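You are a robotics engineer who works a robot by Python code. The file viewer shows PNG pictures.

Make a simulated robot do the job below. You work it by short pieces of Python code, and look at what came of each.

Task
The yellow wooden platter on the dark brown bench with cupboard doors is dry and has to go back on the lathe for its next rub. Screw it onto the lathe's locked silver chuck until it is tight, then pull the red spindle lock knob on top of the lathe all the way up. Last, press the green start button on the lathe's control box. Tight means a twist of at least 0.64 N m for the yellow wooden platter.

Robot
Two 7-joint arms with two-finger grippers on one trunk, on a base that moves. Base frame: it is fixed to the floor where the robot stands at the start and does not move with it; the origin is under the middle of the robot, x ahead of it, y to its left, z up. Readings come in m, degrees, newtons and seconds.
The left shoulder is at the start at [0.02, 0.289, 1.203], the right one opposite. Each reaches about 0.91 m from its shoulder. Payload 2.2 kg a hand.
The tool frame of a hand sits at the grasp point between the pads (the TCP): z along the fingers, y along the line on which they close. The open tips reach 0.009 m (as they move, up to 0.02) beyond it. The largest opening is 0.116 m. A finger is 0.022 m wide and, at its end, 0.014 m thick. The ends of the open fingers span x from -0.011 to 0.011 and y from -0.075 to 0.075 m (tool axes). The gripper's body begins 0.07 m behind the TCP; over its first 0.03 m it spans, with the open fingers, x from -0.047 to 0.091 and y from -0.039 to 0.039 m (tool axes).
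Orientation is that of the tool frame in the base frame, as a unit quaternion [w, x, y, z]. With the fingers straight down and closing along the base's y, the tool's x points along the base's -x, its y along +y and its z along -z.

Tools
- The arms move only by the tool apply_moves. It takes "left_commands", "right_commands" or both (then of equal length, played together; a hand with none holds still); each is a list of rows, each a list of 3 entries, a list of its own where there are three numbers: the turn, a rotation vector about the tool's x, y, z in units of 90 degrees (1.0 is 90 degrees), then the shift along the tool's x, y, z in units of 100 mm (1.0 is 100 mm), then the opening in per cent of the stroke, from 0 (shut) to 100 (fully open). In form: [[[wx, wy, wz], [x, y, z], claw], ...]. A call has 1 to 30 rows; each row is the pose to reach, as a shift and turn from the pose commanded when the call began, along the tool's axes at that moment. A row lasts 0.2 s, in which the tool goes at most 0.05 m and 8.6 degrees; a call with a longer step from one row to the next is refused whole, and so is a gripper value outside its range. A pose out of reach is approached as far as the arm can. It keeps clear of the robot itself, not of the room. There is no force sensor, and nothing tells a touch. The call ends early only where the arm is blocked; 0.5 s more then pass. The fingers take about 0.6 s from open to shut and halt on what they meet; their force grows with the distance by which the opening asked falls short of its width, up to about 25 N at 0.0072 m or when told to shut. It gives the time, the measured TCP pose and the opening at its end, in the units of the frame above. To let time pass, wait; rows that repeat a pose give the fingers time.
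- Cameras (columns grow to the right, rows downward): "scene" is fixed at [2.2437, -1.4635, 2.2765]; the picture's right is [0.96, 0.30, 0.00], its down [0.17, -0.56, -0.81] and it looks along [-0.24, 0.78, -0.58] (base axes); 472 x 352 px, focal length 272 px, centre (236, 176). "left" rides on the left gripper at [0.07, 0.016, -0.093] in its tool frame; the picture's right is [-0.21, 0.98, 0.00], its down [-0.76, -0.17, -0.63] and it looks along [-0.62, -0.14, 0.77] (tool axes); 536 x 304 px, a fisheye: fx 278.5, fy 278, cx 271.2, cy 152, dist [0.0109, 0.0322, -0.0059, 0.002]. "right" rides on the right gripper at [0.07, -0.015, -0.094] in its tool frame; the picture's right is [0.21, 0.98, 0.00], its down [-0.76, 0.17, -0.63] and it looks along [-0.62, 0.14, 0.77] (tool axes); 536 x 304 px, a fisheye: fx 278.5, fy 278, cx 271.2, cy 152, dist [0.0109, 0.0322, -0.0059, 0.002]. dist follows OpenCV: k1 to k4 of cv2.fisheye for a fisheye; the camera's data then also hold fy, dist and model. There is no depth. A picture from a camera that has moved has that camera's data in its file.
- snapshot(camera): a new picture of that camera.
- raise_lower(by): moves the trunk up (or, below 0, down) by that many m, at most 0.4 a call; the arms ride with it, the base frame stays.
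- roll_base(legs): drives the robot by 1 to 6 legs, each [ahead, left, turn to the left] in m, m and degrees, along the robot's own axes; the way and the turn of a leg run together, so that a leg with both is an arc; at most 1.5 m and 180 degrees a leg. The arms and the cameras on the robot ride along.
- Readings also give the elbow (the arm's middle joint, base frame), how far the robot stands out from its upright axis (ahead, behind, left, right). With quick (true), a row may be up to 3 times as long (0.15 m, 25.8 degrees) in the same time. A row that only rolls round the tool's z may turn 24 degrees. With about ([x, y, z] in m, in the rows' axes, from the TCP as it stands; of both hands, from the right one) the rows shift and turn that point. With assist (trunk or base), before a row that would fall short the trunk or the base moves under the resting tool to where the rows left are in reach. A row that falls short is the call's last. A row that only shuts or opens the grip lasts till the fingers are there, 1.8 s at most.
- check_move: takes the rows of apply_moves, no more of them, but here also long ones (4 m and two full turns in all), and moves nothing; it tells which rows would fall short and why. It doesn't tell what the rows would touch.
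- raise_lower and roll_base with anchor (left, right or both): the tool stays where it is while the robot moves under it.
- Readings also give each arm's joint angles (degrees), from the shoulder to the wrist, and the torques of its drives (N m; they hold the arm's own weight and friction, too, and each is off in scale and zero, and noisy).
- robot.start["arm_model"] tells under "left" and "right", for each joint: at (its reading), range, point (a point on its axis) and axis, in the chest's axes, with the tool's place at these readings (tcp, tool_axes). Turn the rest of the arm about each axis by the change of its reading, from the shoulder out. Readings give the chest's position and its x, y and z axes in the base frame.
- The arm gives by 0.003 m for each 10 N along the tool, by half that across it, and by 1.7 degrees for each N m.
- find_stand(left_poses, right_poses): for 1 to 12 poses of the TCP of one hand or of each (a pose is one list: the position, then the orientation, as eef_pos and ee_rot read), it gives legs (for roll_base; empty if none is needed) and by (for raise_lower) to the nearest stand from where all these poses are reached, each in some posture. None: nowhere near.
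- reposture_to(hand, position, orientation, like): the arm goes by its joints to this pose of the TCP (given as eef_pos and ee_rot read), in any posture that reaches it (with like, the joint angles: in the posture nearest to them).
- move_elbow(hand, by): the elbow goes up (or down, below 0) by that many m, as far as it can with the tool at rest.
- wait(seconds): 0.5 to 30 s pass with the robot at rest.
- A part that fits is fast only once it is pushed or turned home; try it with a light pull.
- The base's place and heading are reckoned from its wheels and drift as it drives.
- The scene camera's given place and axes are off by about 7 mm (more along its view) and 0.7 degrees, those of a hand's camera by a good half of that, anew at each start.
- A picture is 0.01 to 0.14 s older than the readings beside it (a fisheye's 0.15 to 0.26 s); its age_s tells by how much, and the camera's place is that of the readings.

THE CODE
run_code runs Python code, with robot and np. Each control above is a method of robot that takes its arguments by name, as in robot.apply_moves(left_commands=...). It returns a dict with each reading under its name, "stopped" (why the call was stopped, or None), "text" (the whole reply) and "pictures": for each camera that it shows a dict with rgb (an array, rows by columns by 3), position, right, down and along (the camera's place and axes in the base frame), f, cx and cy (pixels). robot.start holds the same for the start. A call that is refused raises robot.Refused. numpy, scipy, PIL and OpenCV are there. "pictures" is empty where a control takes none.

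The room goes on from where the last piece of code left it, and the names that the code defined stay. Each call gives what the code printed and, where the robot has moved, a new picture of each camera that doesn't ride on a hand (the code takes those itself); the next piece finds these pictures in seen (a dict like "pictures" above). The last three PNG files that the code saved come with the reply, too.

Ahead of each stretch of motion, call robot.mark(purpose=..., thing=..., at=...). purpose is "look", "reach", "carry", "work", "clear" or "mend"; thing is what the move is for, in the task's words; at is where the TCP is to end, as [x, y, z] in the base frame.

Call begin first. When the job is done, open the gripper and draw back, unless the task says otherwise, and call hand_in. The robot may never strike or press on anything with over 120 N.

Request:
begin()

```text
The code runs in /workdir/runs/start0.
t: 0.0
left_eef_pos: [0.494, 0.2234, 1.4697]
left_ee_rot: [-0.001, 0.0, 1.0, 0.0]
left_finger_gap: 0.1144
left_joint angles: [153.5, 6.6, 33.9, 45.4, -21.5, -113.6, 20.0]
left_joint torques: [21.62, 0.27, 1.47, -6.0, 0.21, -0.18, -0.17]
left_elbow: [0.2047, 0.3129, 1.5164]
right_eef_pos: [0.4426, -0.1703, 1.4378]
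right_ee_rot: [-0.001, 0.0, 1.0, 0.0]
right_finger_gap: 0.1146
right_joint angles: [161.3, 9.5, 39.4, 66.3, -19.6, -103.7, 31.5]
right_joint torques: [12.52, 1.74, 2.92, -7.47, 0.03, 0.06, 0.0]
right_elbow: [0.1574, -0.33, 1.5406]
trunk travel left (down, up): [-0.347, 0.143]
robot x, y, heading: [-0.0002, 0.0031, -0.2]
stands out: [0.544, 0.309, 0.391, 0.41]
chest position: [0.0043, -0.0007, 1.2032]
chest axes: [[1.0, 0.0, -0.0036], [0.0, 1.0, -0.0001], [0.0036, 0.0001, 1.0]]
at 0 s; pictures: scene
```

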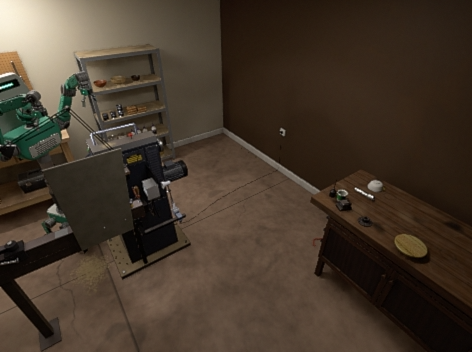

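```python
from PIL import Image
import json
print({k:(v if k not in('pictures',) else None) for k,v in robot.start.items()})
for c in ['scene','left','right']:
    r=robot.snapshot(camera=c)
    p=r['pictures'][c]
    print(c,{k:v for k,v in p.items() if k!='rgb'})
    im=Image.fromarray(p['rgb']); im=im.resize((im.width*3,im.height*3),Image.LANCZOS); im.save(c+'.png')
```

```text
{'stopped': None, 'text': 't: 0.0\nleft_eef_pos: [0.494, 0.2234, 1.4697]\nleft_ee_rot: [-0.001, 0.0, 1.0, 0.0]\nleft_finger_gap: 0.1144\nleft_joint angles: [153.5, 6.6, 33.9, 45.4, -21.5, -113.6, 20.0]\nleft_joint torques: [21.62, 0.27, 1.47, -6.0, 0.21, -0.18, -0.17]\nleft_elbow: [0.2047, 0.3129, 1.5164]\nright_eef_pos: [0.4426, -0.1703, 1.4378]\nright_ee_rot: [-0.001, 0.0, 1.0, 0.0]\nright_finger_gap: 0.1146\nright_joint angles: [161.3, 9.5, 39.4, 66.3, -19.6, -103.7, 31.5]\nright_joint torques: [12.52, 1.74, 2.92, -7.47, 0.03, 0.06, 0.0]\nright_elbow: [0.1574, -0.33, 1.5406]\ntrunk travel left (down, up): [-0.347, 0.143]\nrobot x, y, heading: [-0.0002, 0.0031, -0.2]\nstands out: [0.544, 0.309, 0.391, 0.41]\nchest position: [0.0043, -0.0007, 1.2032]\nchest axes: [[1.0, 0.0, -0.0036], [0.0, 1.0, -0.0001], [0.0036, 0.0001, 1.0]]', 't': 0.0, 'left_eef_pos': [0.494, 0.2234, 1.4697], 'left_ee_rot': [-0.001, 0.0, 1.0, 0.0], 'left_finger_gap': 0.1144, 'left_joint angles': [153.5, 6.6, 33.9, 45.4, -21.5, -113.6, 20.0], 'left_joint torques': [21.62, 0.27, 1.47, -6.0, 0.21, -0.18, -0.17], 'left_elbow': [0.2047, 0.3129, 1.5164], 'right_eef_pos': [0.4426, -0.1703, 1.4378], 'right_ee_rot': [-0.001, 0.0, 1.0, 0.0], 'right_finger_gap': 0.1146, 'right_joint angles': [161.3, 9.5, 39.4, 66.3, -19.6, -103.7, 31.5], 'right_joint torques': [12.52, 1.74, 2.92, -7.47, 0.03, 0.06, 0.0], 'right_elbow': [0.1574, -0.33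, 1.5406], 'trunk travel left (down, up)': [-0.347, 0.143], 'robot x, y, heading': [-0.0002, 0.0031, -0.2], 'stands out': [0.544, 0.309, 0.391, 0.41], 'chest position': [0.0043, -0.0007, 1.2032], 'chest axes': [[1.0, 0.0, -0.0036], [0.0, 1.0, -0.0001], [0.0036, 0.0001, 1.0]], 'pictures': None, 'arm_model': {'left': {'at': [153.53, 6.61, 33.9, 45.4, -21.47, -113.56, 19.98], 'range': [[-66.0, 170.0], [-23.0, 147.0], [-147.0, 147.0], [2.0, 144.0], [-164.0, 164.0], [-115.0, 115.0], [-172.0, 172.0]], 'point': [[0.0157, 0.2155, 0.0011], [0.0157, 0.2885, 0.0011], [0.0637, 0.301, 0.0984], [0.1999, 0.313, 0.3157], [0.285, 0.294, 0.3859], [0.4813, 0.2224, 0.4784], [0.4816, 0.2224, 0.4234]], 'axis': [[0.0, -1.0, -0.0001], [-0.8968, 0.0, 0.4425], [-0.4395, -0.1151, -0.8908], [0.4579, 0.8245, -0.3324], [-0.8589, 0.3136, -0.405], [-0.342, -0.9397, -0.0024], [-0.0062, -0.0003, 1.0]], 'slides': [False, False, False, False, False, False, False], 'tcp': [0.4825, 0.2224, 0.2708], 'tool_axes': [[-1.0, 0.0003, -0.0062], [0.0003, 1.0, 0.0003], [0.0062, 0.0003, -1.0]]}, 'right': {'at': [161.32, 9.5, 39.44, 66.31, -19.6, -103.71, 31.51], 'range': [[-66.0, 170.0], [-23.0, 147.0], [-147.0, 147.0], [2.0, 144.0], [-164.0, 164.0], [-115.0, 115.0], [-172.0, 172.0]], 'point': [[0.0157, -0.2158, 0.0011], [0.0157, -0.2887, 0.0011], [0.0499, -0.3067, 0.1032], [0.1534, -0.3293, 0.337], [0.2417, -0.2873, 0.3917], [0.4306, -0.1714, 0.4472], [0.431, -0.1714, 0.3922]], 'axis': [[0.0, -1.0, -0.0001], [0.9484, 0.0, -0.317], [0.3126, -0.1652, 0.9354], [-0.5621, 0.7617, 0.3224], [0.8268, 0.5073, 0.2429], [0.5223, -0.8528, 0.0032], [0.0068, 0.0004, -1.0]], 'slides': [False, False, False, False, False, False, False], 'tcp': [0.432, -0.1713, 0.2396], 'tool_axes': [[-1.0, 0.0003, -0.0068], [0.0003, 1.0, 0.0004], [0.0068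, 0.0004, -1.0]]}}}
scene {'position': array([ 2.2437, -1.4635,  2.2765]), 'right': array([0.9553, 0.2956, 0.    ]), 'down': array([ 0.1728, -0.5585, -0.8113]), 'along': array([-0.2398,  0.775 , -0.5846]), 'f': 272.5, 'cx': 236.0, 'cy': 176.0, 'age_s': 0.041}
left {'position': array([0.4232, 0.2381, 1.5644]), 'right': array([ 0.2144,  0.9767, -0.0014]), 'down': array([ 0.758 , -0.1655,  0.631 ]), 'along': array([ 0.6161, -0.1364, -0.7758]), 'f': 278.5, 'cx': 271.2, 'cy': 152.0, 'fy': 278.0, 'dist': array([ 0.0109,  0.0322, -0.0059,  0.002 ]), 'model': 'fisheye', 'age_s': 0.169}
right {'position': array([ 0.3726, -0.1862,  1.5323]), 'right': array([-2.151e-01,  9.766e-01,  4.000e-04]), 'down': array([0.7567, 0.1663, 0.6323]), 'along': array([ 0.6175,  0.1363, -0.7747]), 'f': 278.5, 'cx': 271.2, 'cy': 152.0, 'fy': 278.0, 'dist': array([ 0.0109,  0.0322, -0.0059,  0.002 ]), 'model': 'fisheye', 'age_s': 0.209}
at 0 s; pictures: scene.png, left.png, right.png
```

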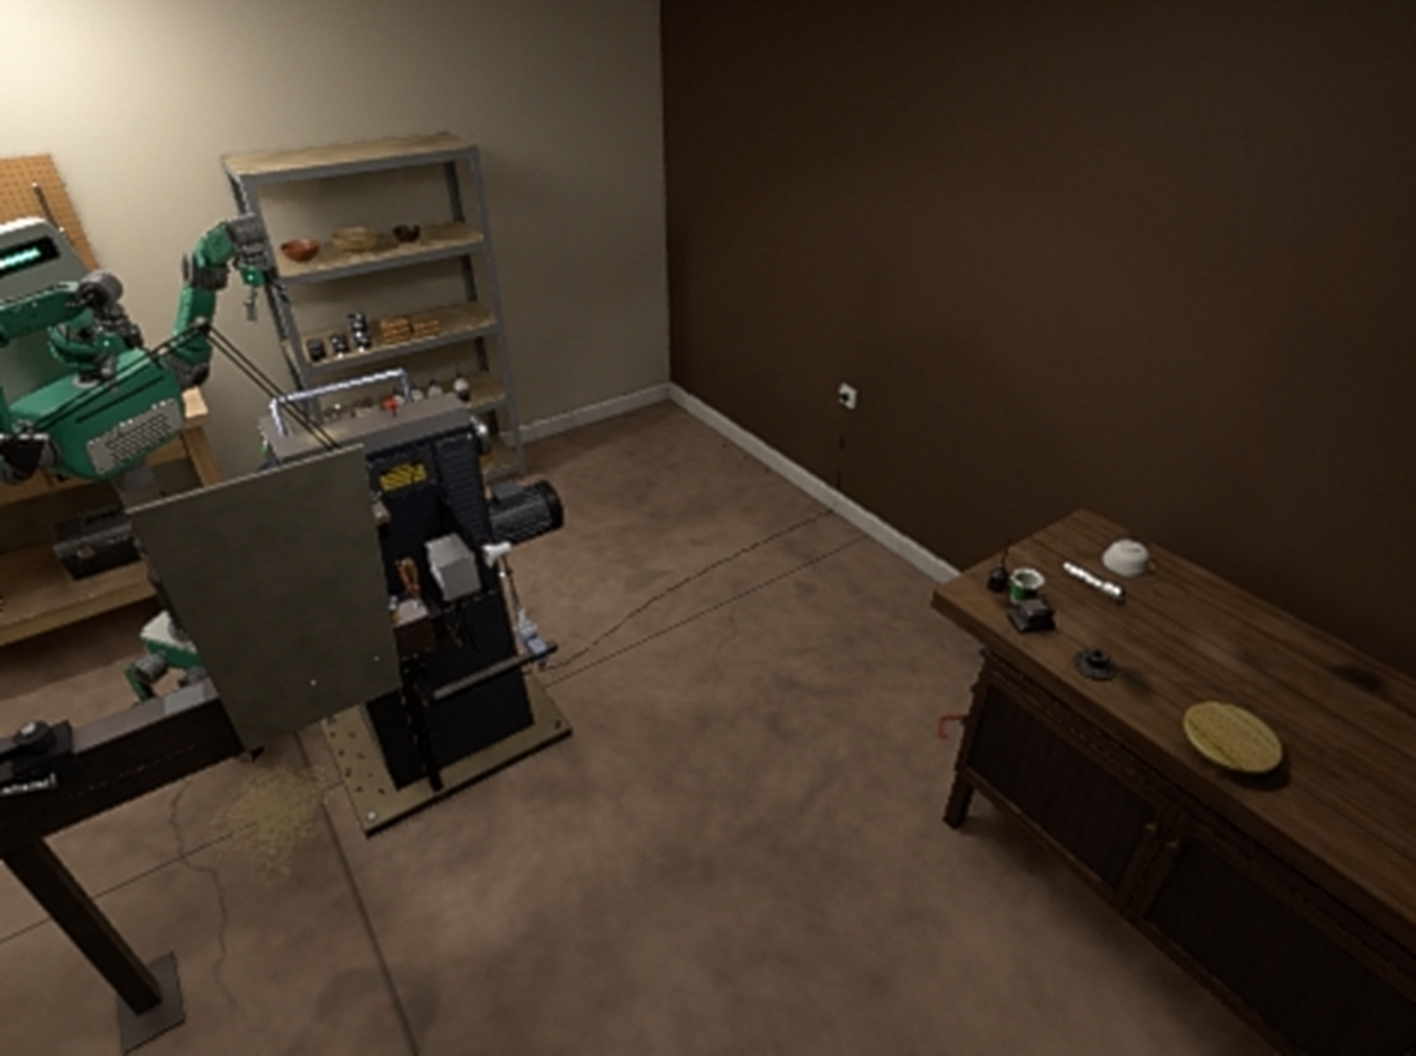

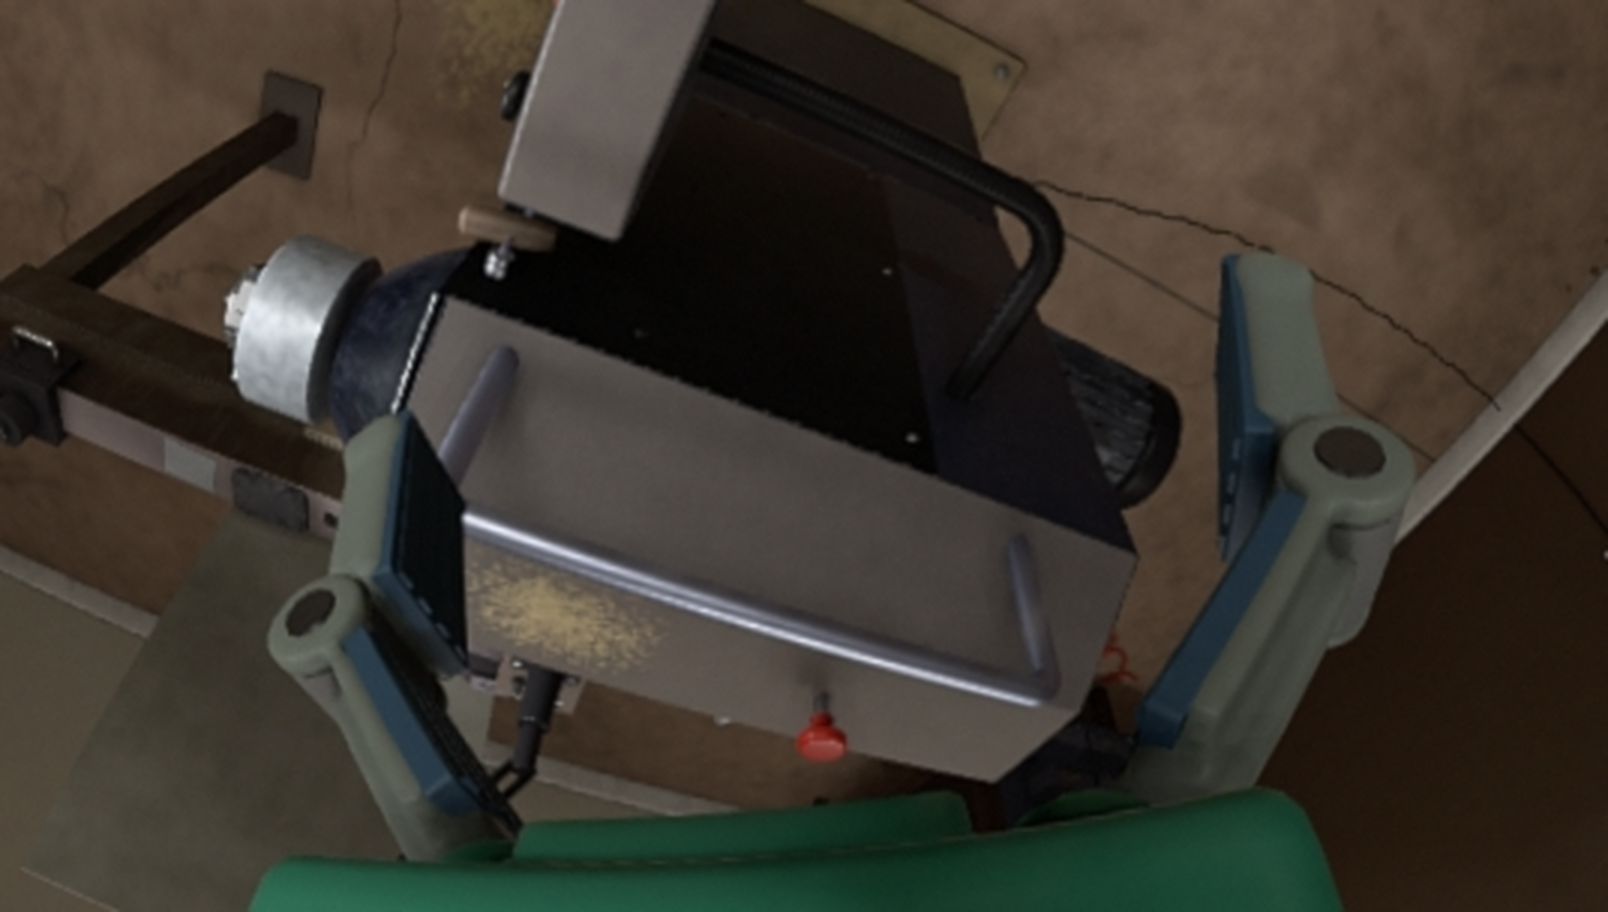

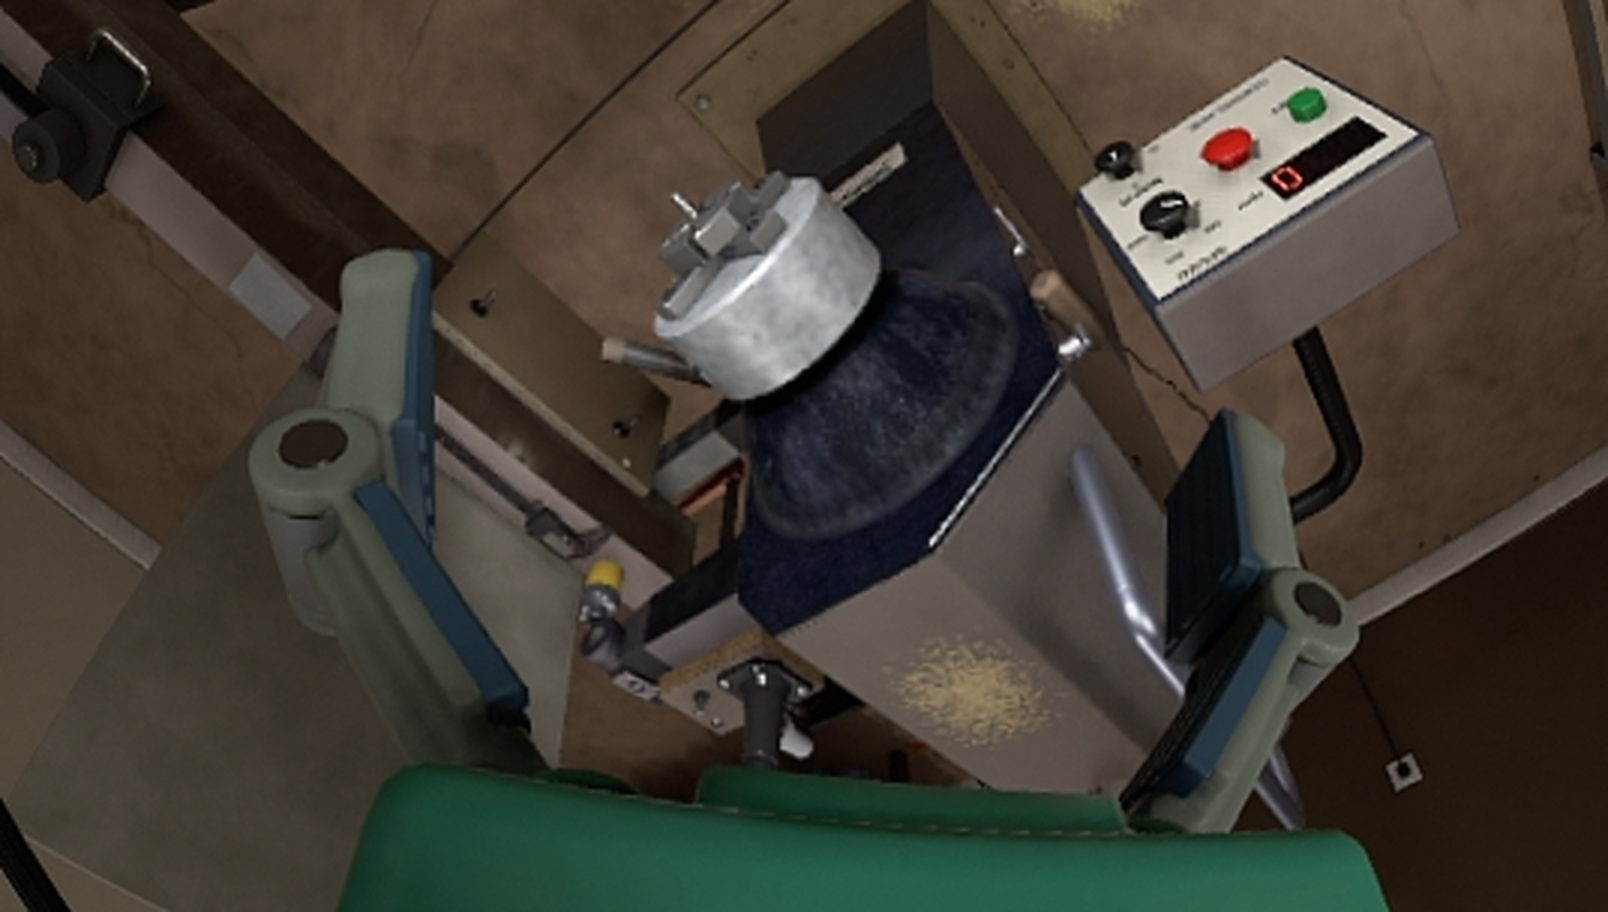

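```python
import cv2
from scipy.spatial.transform import Rotation as Rot
from PIL import ImageDraw
P={}
def snap(c,name=None):
    p=robot.snapshot(camera=c)['pictures'][c]
    if name: P[name]=p
    return p
for c in ['scene','left','right']: snap(c,c+'0')
def ray(p,u,v):
    if p.get('model')=='fisheye':
        xd=(u-p['cx'])/p['f']; yd=(v-p['cy'])/p['fy']
        td=np.hypot(xd,yd); th=td; k=p['dist']
        for _ in range(20):
            th=th-(th*(1+k[0]*th**2+k[1]*th**4+k[2]*th**6+k[3]*th**8)-td)/(1+3*k[0]*th**2+5*k[1]*th**4+7*k[2]*th**6+9*k[3]*th**8)
        s=np.sin(th)/max(td,1e-9); d=np.array([xd*s,yd*s,np.cos(th)])
    else:
        d=np.array([(u-p['cx'])/p['f'],(v-p['cy'])/p['f'],1.0])
    w=d[0]*np.array(p['right'])+d[1]*np.array(p['down'])+d[2]*np.array(p['along'])
    return np.array(p['position'],float), w/np.linalg.norm(w)
def proj(p,X):
    X=np.atleast_2d(np.array(X,float))-np.array(p['position'])
    x=X@np.array(p['right']); y=X@np.array(p['down']); z=X@np.array(p['along'])
    if p.get('model')=='fisheye':
        r=np.hypot(x,y); th=np.arctan2(r,z); k=p['dist']
        td=th*(1+k[0]*th**2+k[1]*th**4+k[2]*th**6+k[3]*th**8)
        return np.stack([p['cx']+p['f']*td*x/np.maximum(r,1e-9),p['cy']+p['fy']*td*y/np.maximum(r,1e-9)],1)
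    return np.stack([p['cx']+p['f']*x/z,p['cy']+p['f']*y/z],1)
def tri(*obs):
    A=np.zeros((3,3));b=np.zeros(3);R=[]
    for p,u,v in obs:
        o,d=ray(p,u,v);M=np.eye(3)-np.outer(d,d);A+=M;b+=M@o;R.append((o,M))
    X=np.linalg.solve(A,b)
    return X.round(4),[round(float(np.linalg.norm(M@(X-o))),4) for o,M in R]
def onz(p,u,v,z):
    o,d=ray(p,u,v);return (o+d*(z-o[2])/d[2]).round(4)
def s3(u,v,s=3): return ((u+.5)/s-.5,(v+.5)/s-.5)
def crop(p,box,s,name,gamma=1.0,grid=10,pts=None):
    a=p['rgb']
    if gamma!=1: a=(255*(a/255.)**gamma).astype(np.uint8)
    im=Image.fromarray(a).crop(box); im=im.resize((im.width*s,im.height*s),Image.BICUBIC)
    d=ImageDraw.Draw(im)
    if grid:
        for u in range(-(-box[0]//grid)*grid,box[2],grid):
            x=(u-box[0]+.5)*s; d.line([x,0,x,8],fill=(0,255,255)); d.text((x+2,8),str(u),fill=(0,255,255))
        for v in range(-(-box[1]//grid)*grid,box[3],grid):
            y=(v-box[1]+.5)*s; d.line([0,y,8,y],fill=(0,255,255)); d.text((10,y-5),str(v),fill=(0,255,255))
    if pts is not None:
        for (u,v) in pts:
            x=(u-box[0]+.5)*s;y=(v-box[1]+.5)*s; d.ellipse([x-1.5,y-1.5,x+1.5,y+1.5],fill=(255,0,255))
    im.save(name)
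S,L,R_=P['scene0'],P['left0'],P['right0']
print('knob',tri((S,*s3(392,403)),(L,*s3(822,742))))
print('floor')
for n,(u,v) in dict(plate1=(367,835),plate2=(572,730),leg=(150,1010),benchleg=(955,825),corner=(670,398),wall1=(835,512),wall2=(950,590),shelfleg=(523,475),wallb=(523,445),wheel=(140,695)).items():
    print(n,onz(S,*s3(u,v),0))
crop(S,(300,160,472,352),7,'a.png',0.6)
crop(S,(0,60,200,300),6,'b.png',0.6)
crop(R_,(180,20,340,190),8,'c.png',0.8)
```

```text
knob (array([0.8713, 0.1445, 1.2861]), [0.0005, 0.0005])
floor
plate1 [ 0.7707 -0.33    0.    ]
plate2 [1.206  0.2441 0.    ]
leg [ 0.5473 -0.9399  0.    ]
benchleg [2.5294 0.2516 0.    ]
corner [0.6759 2.7951 0.    ]
wall1 [1.8581 1.8734 0.    ]
wall2 [2.4368 1.4317 0.    ]
shelfleg [0.2349 1.7288 0.    ]
wallb [0.0868 2.0115 0.    ]
wheel [-0.3982 -0.0786  0.    ]
at 0 s; pictures: a.png, b.png, c.png
```

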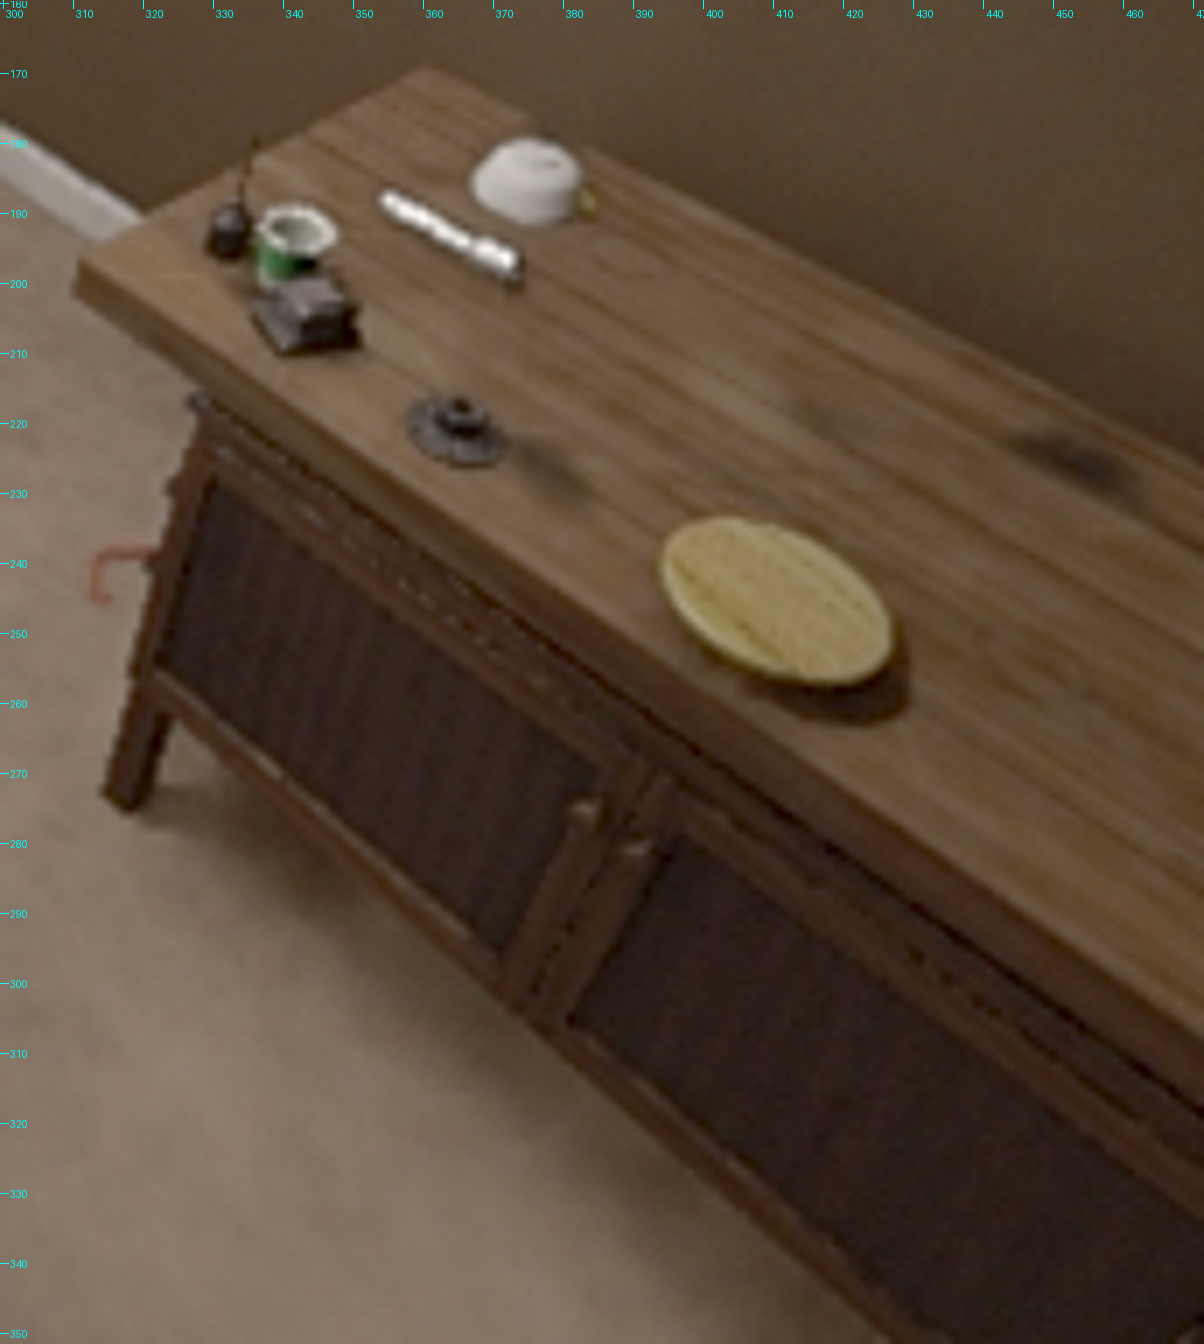

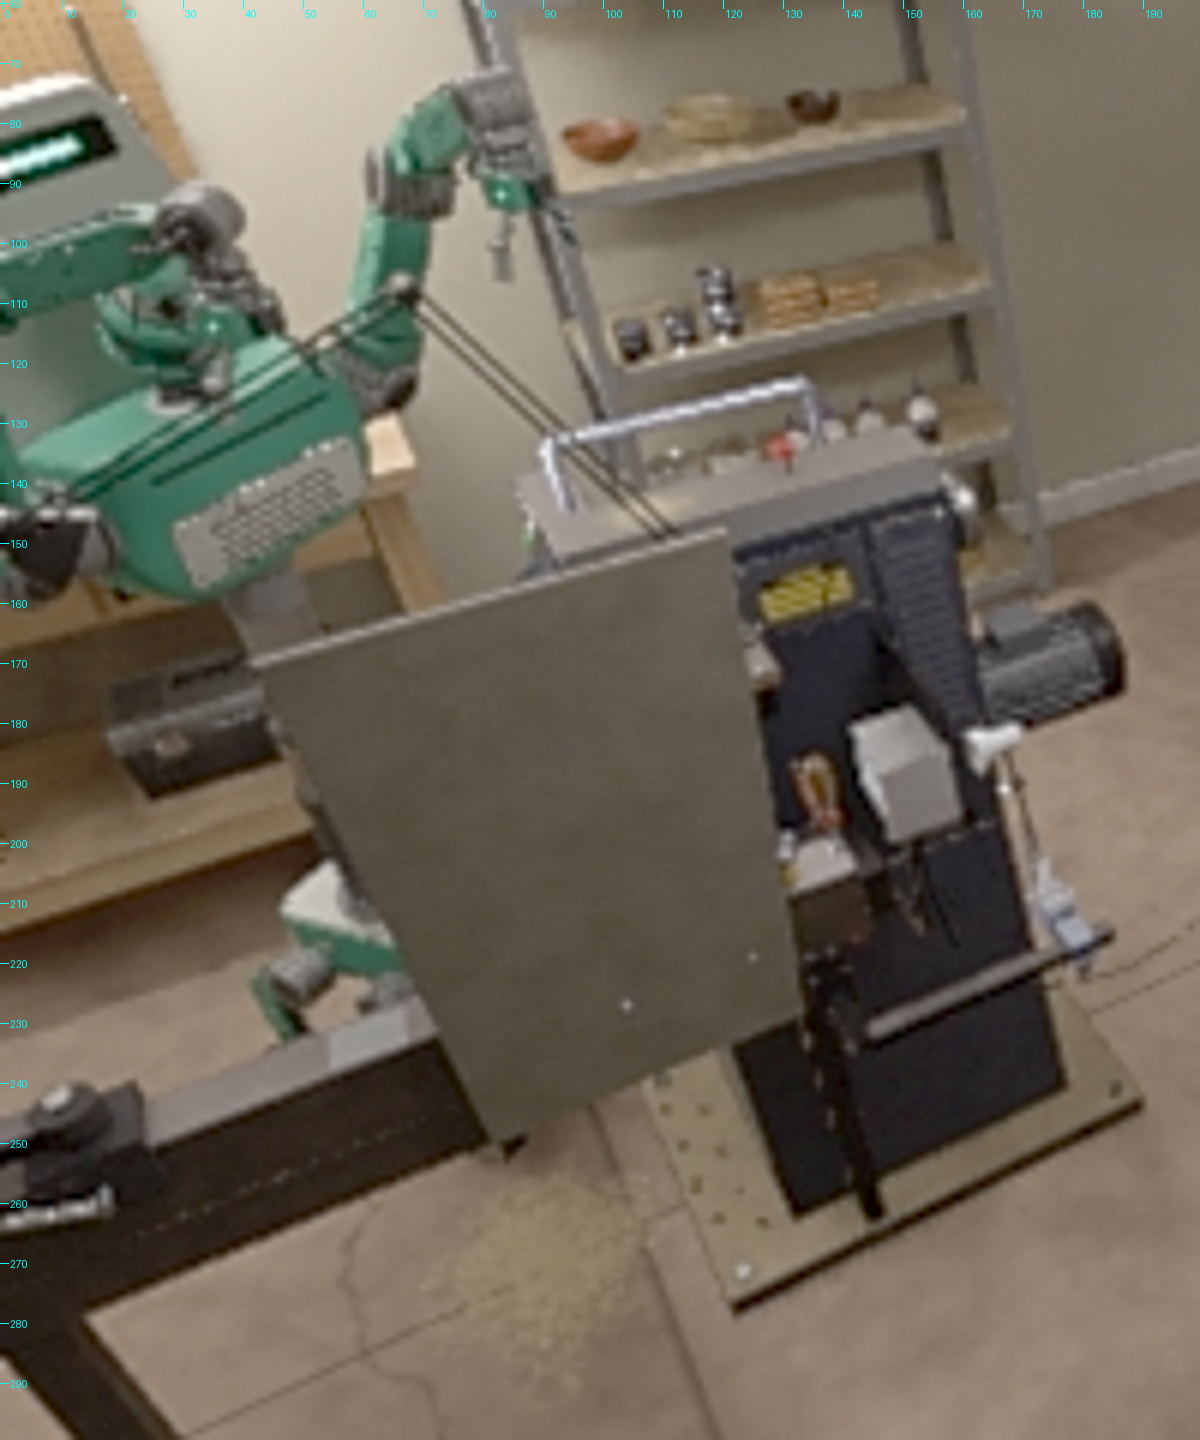

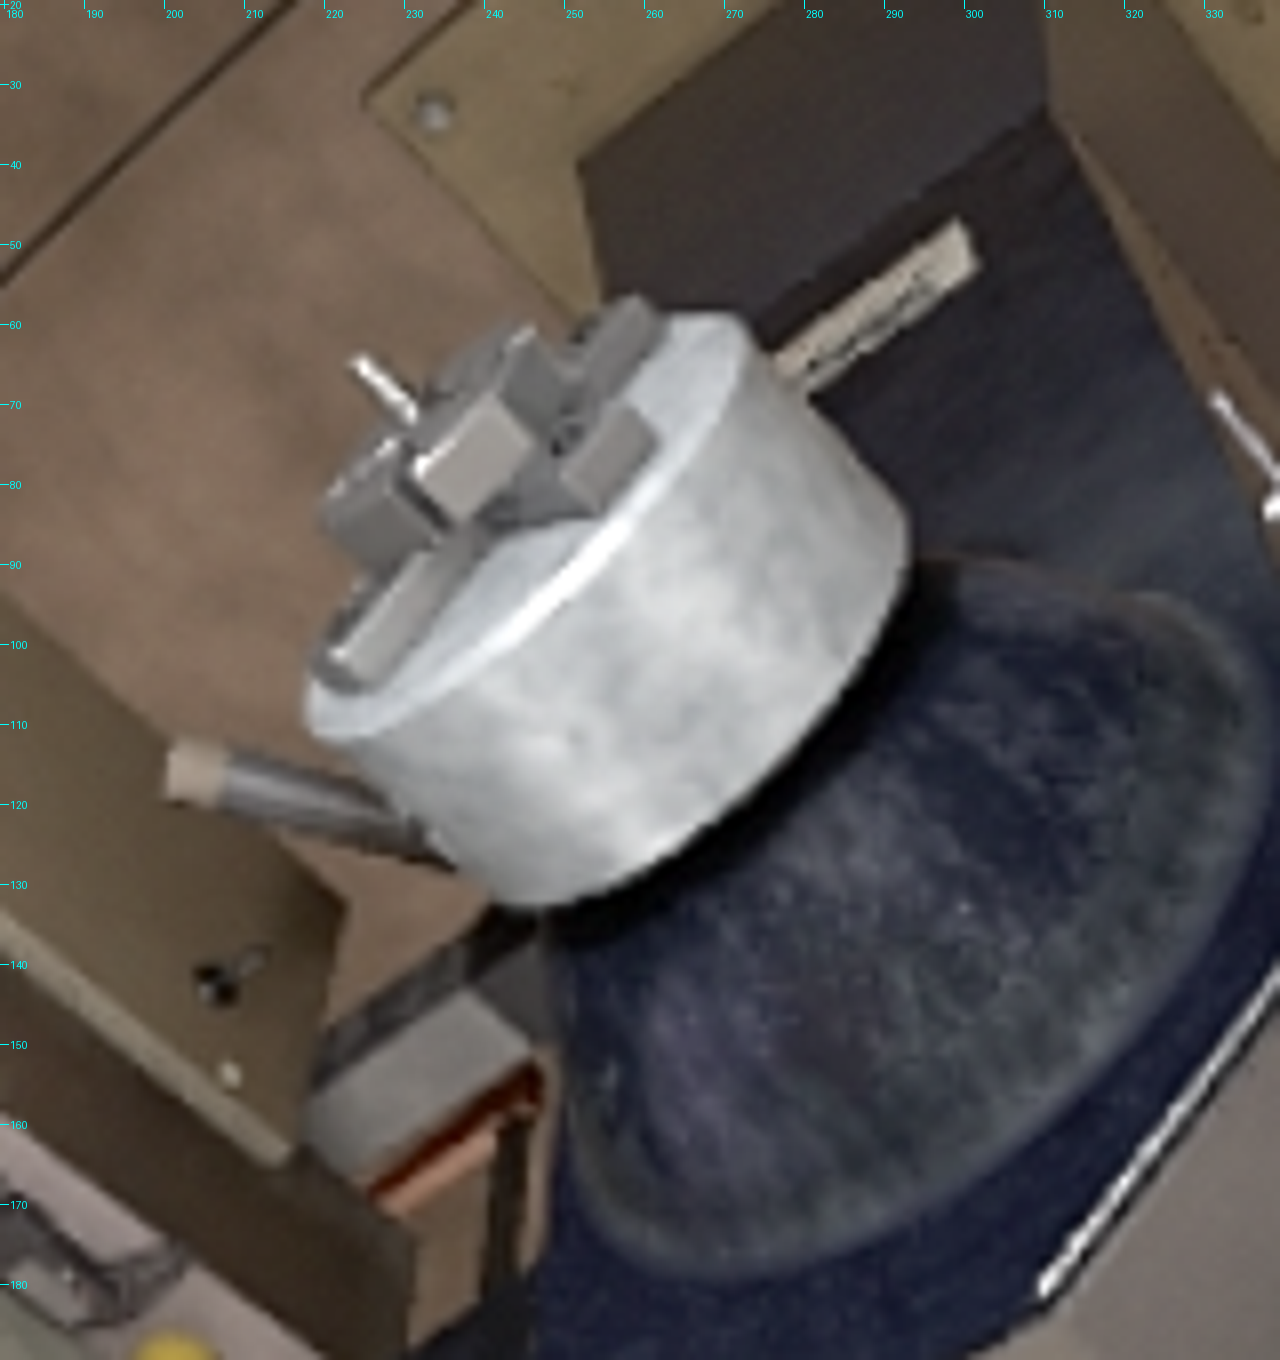

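```python
def topview(p,z,x0,x1,y0,y1,res,name,gamma=0.6,step=0.5):
    xs=np.arange(x0,x1,res); ys=np.arange(y1,y0,-res)
    X,Y=np.meshgrid(xs,ys); pts=np.stack([X.ravel(),Y.ravel(),np.full(X.size,z)],1)
    uv=proj(p,pts); zz=(pts-p['position'])@p['along']
    if p.get('model')!='fisheye': uv[zz<0.05]=-10
    a=(255*(p['rgb']/255.)**gamma).astype(np.uint8)
    o=cv2.remap(a,uv[:,0].reshape(X.shape).astype(np.float32),uv[:,1].reshape(X.shape).astype(np.float32),cv2.INTER_CUBIC)
    im=Image.fromarray(o); d=ImageDraw.Draw(im)
    for x in np.arange(np.ceil(x0/step)*step,x1,step):
        for y in np.arange(np.ceil(y0/step)*step,y1,step):
            px=(x-x0)/res;py=(y1-y)/res
            d.line([px-3,py,px+3,py],fill=(0,255,255));d.line([px,py-3,px,py+3],fill=(0,255,255)); d.text((px+3,py+2),f'{x:.2f},{y:.2f}',fill=(0,255,255))
    im.save(name)
topview(S,0,-1.5,3.6,-2,3.2,0.005,'a.png')
topview(L,0,-1.5,3.6,-2,3.2,0.005,'b.png')
topview(R_,0,-1.5,3.6,-2,3.2,0.005,'c.png')
```

```text
at 0 s; pictures: a.png, b.png, c.png
```

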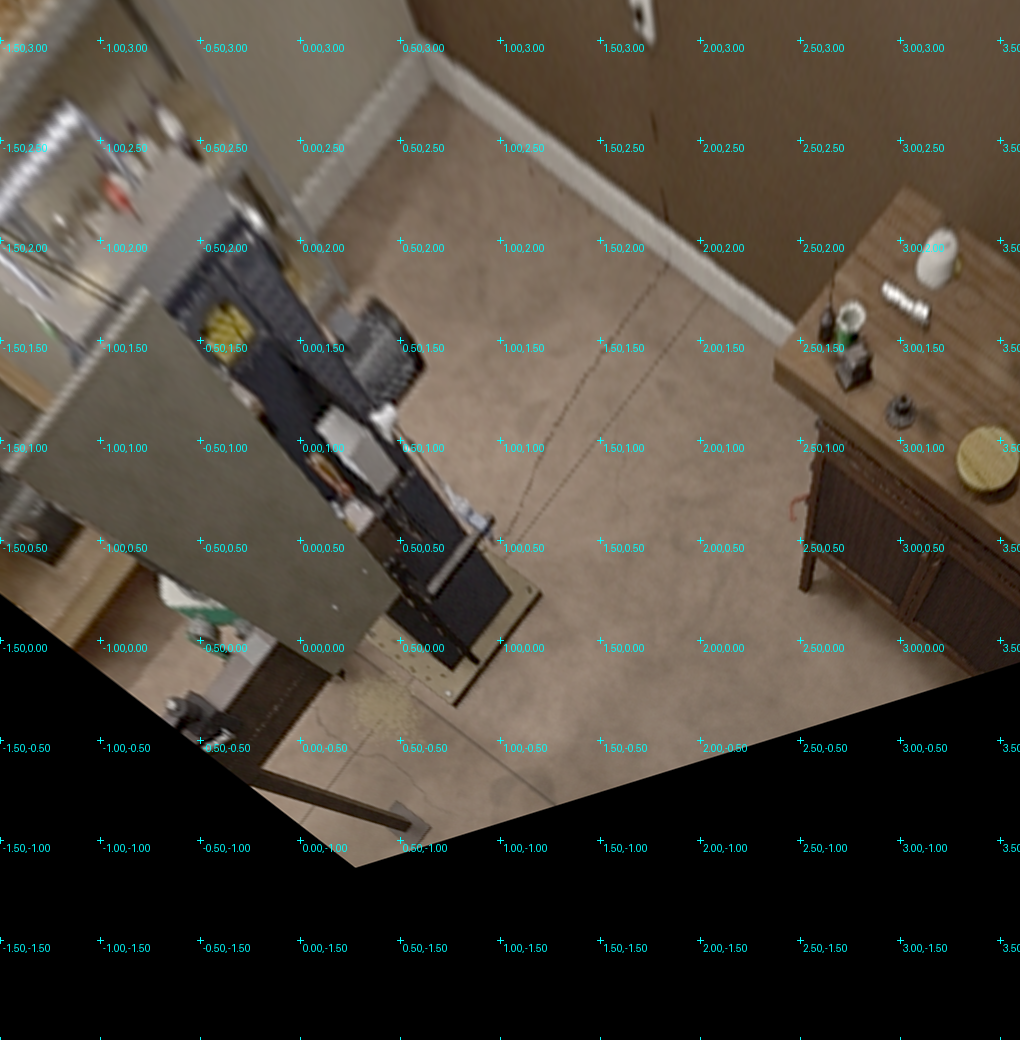

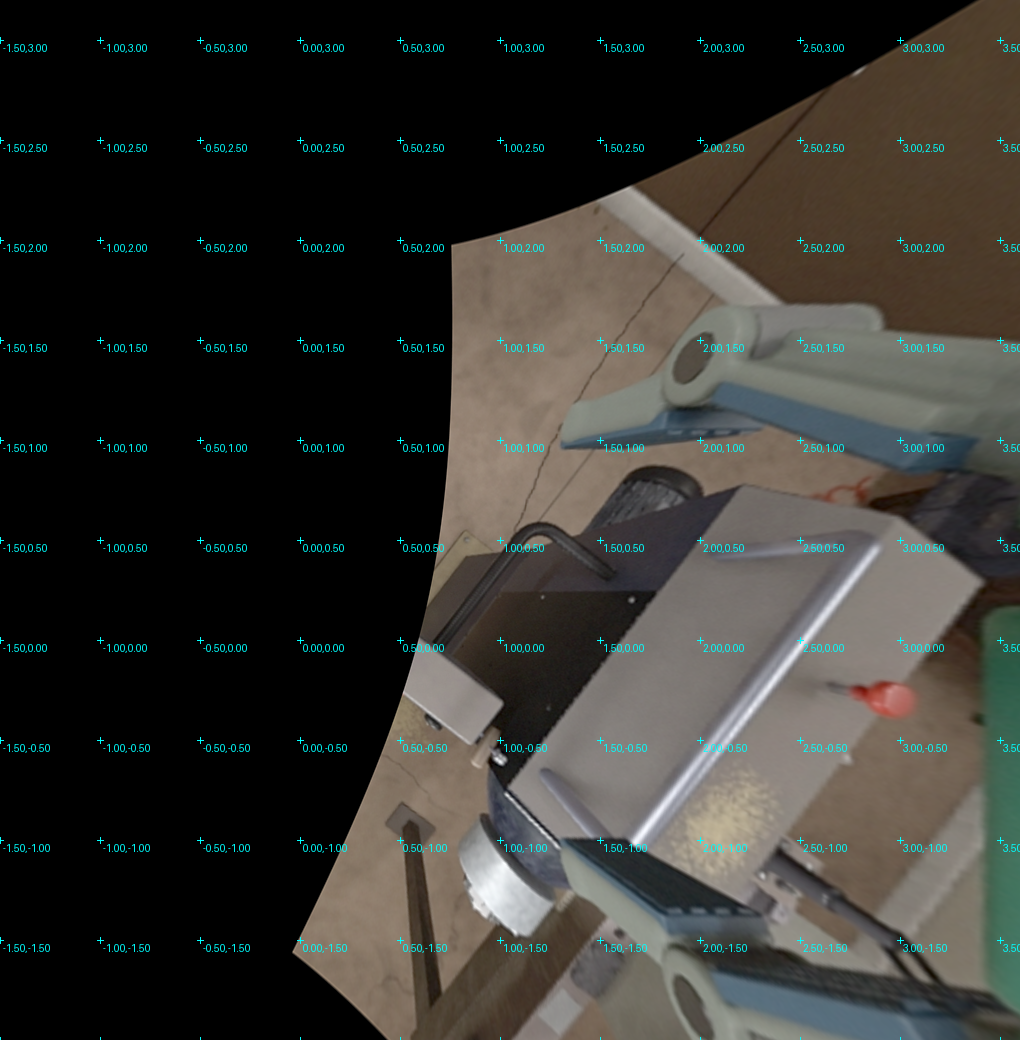

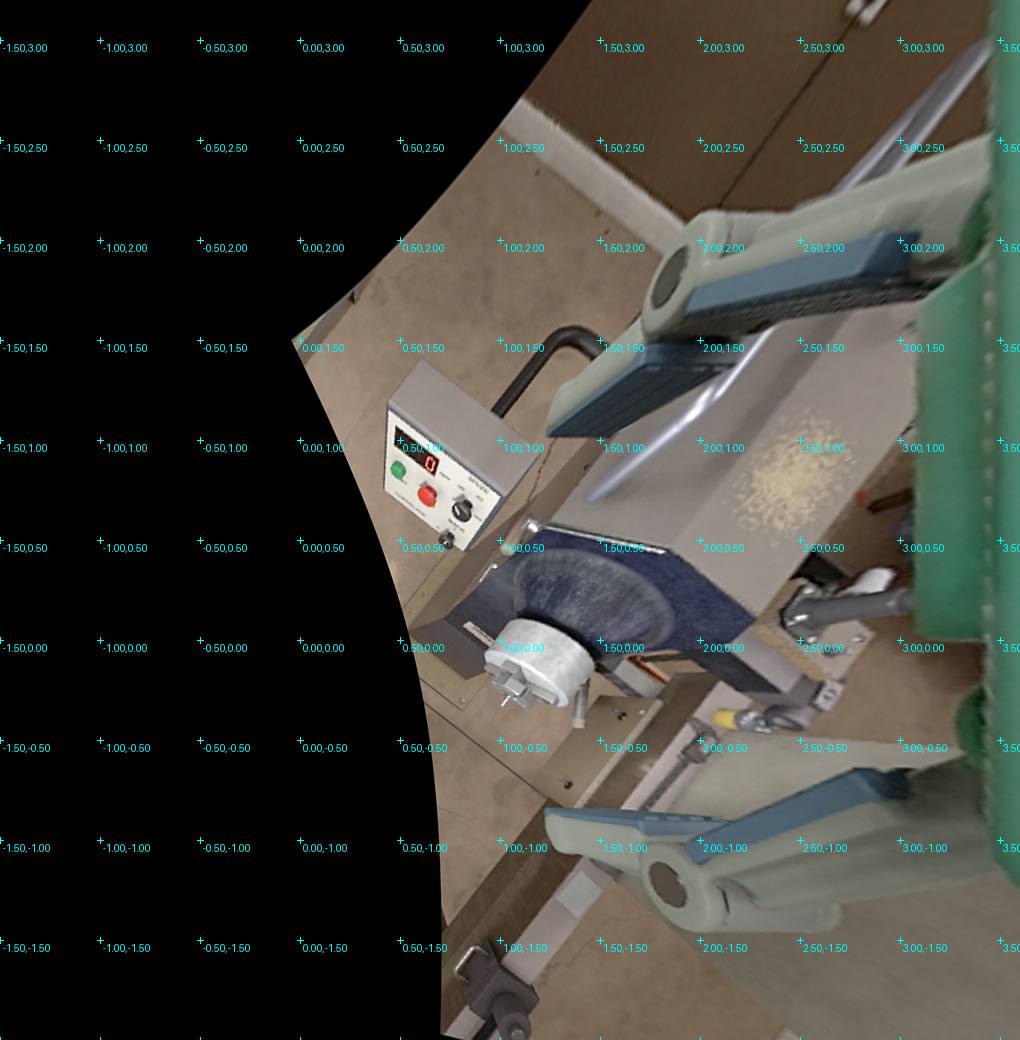

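```python
crop(L,(60,0,240,150),8,'a.png',0.7)
crop(R_,(330,0,536,170),7,'b.png',0.8)
crop(S,(0,60,110,240),8,'c.png',0.6)
```

```text
at 0 s; pictures: a.png, b.png, c.png
```

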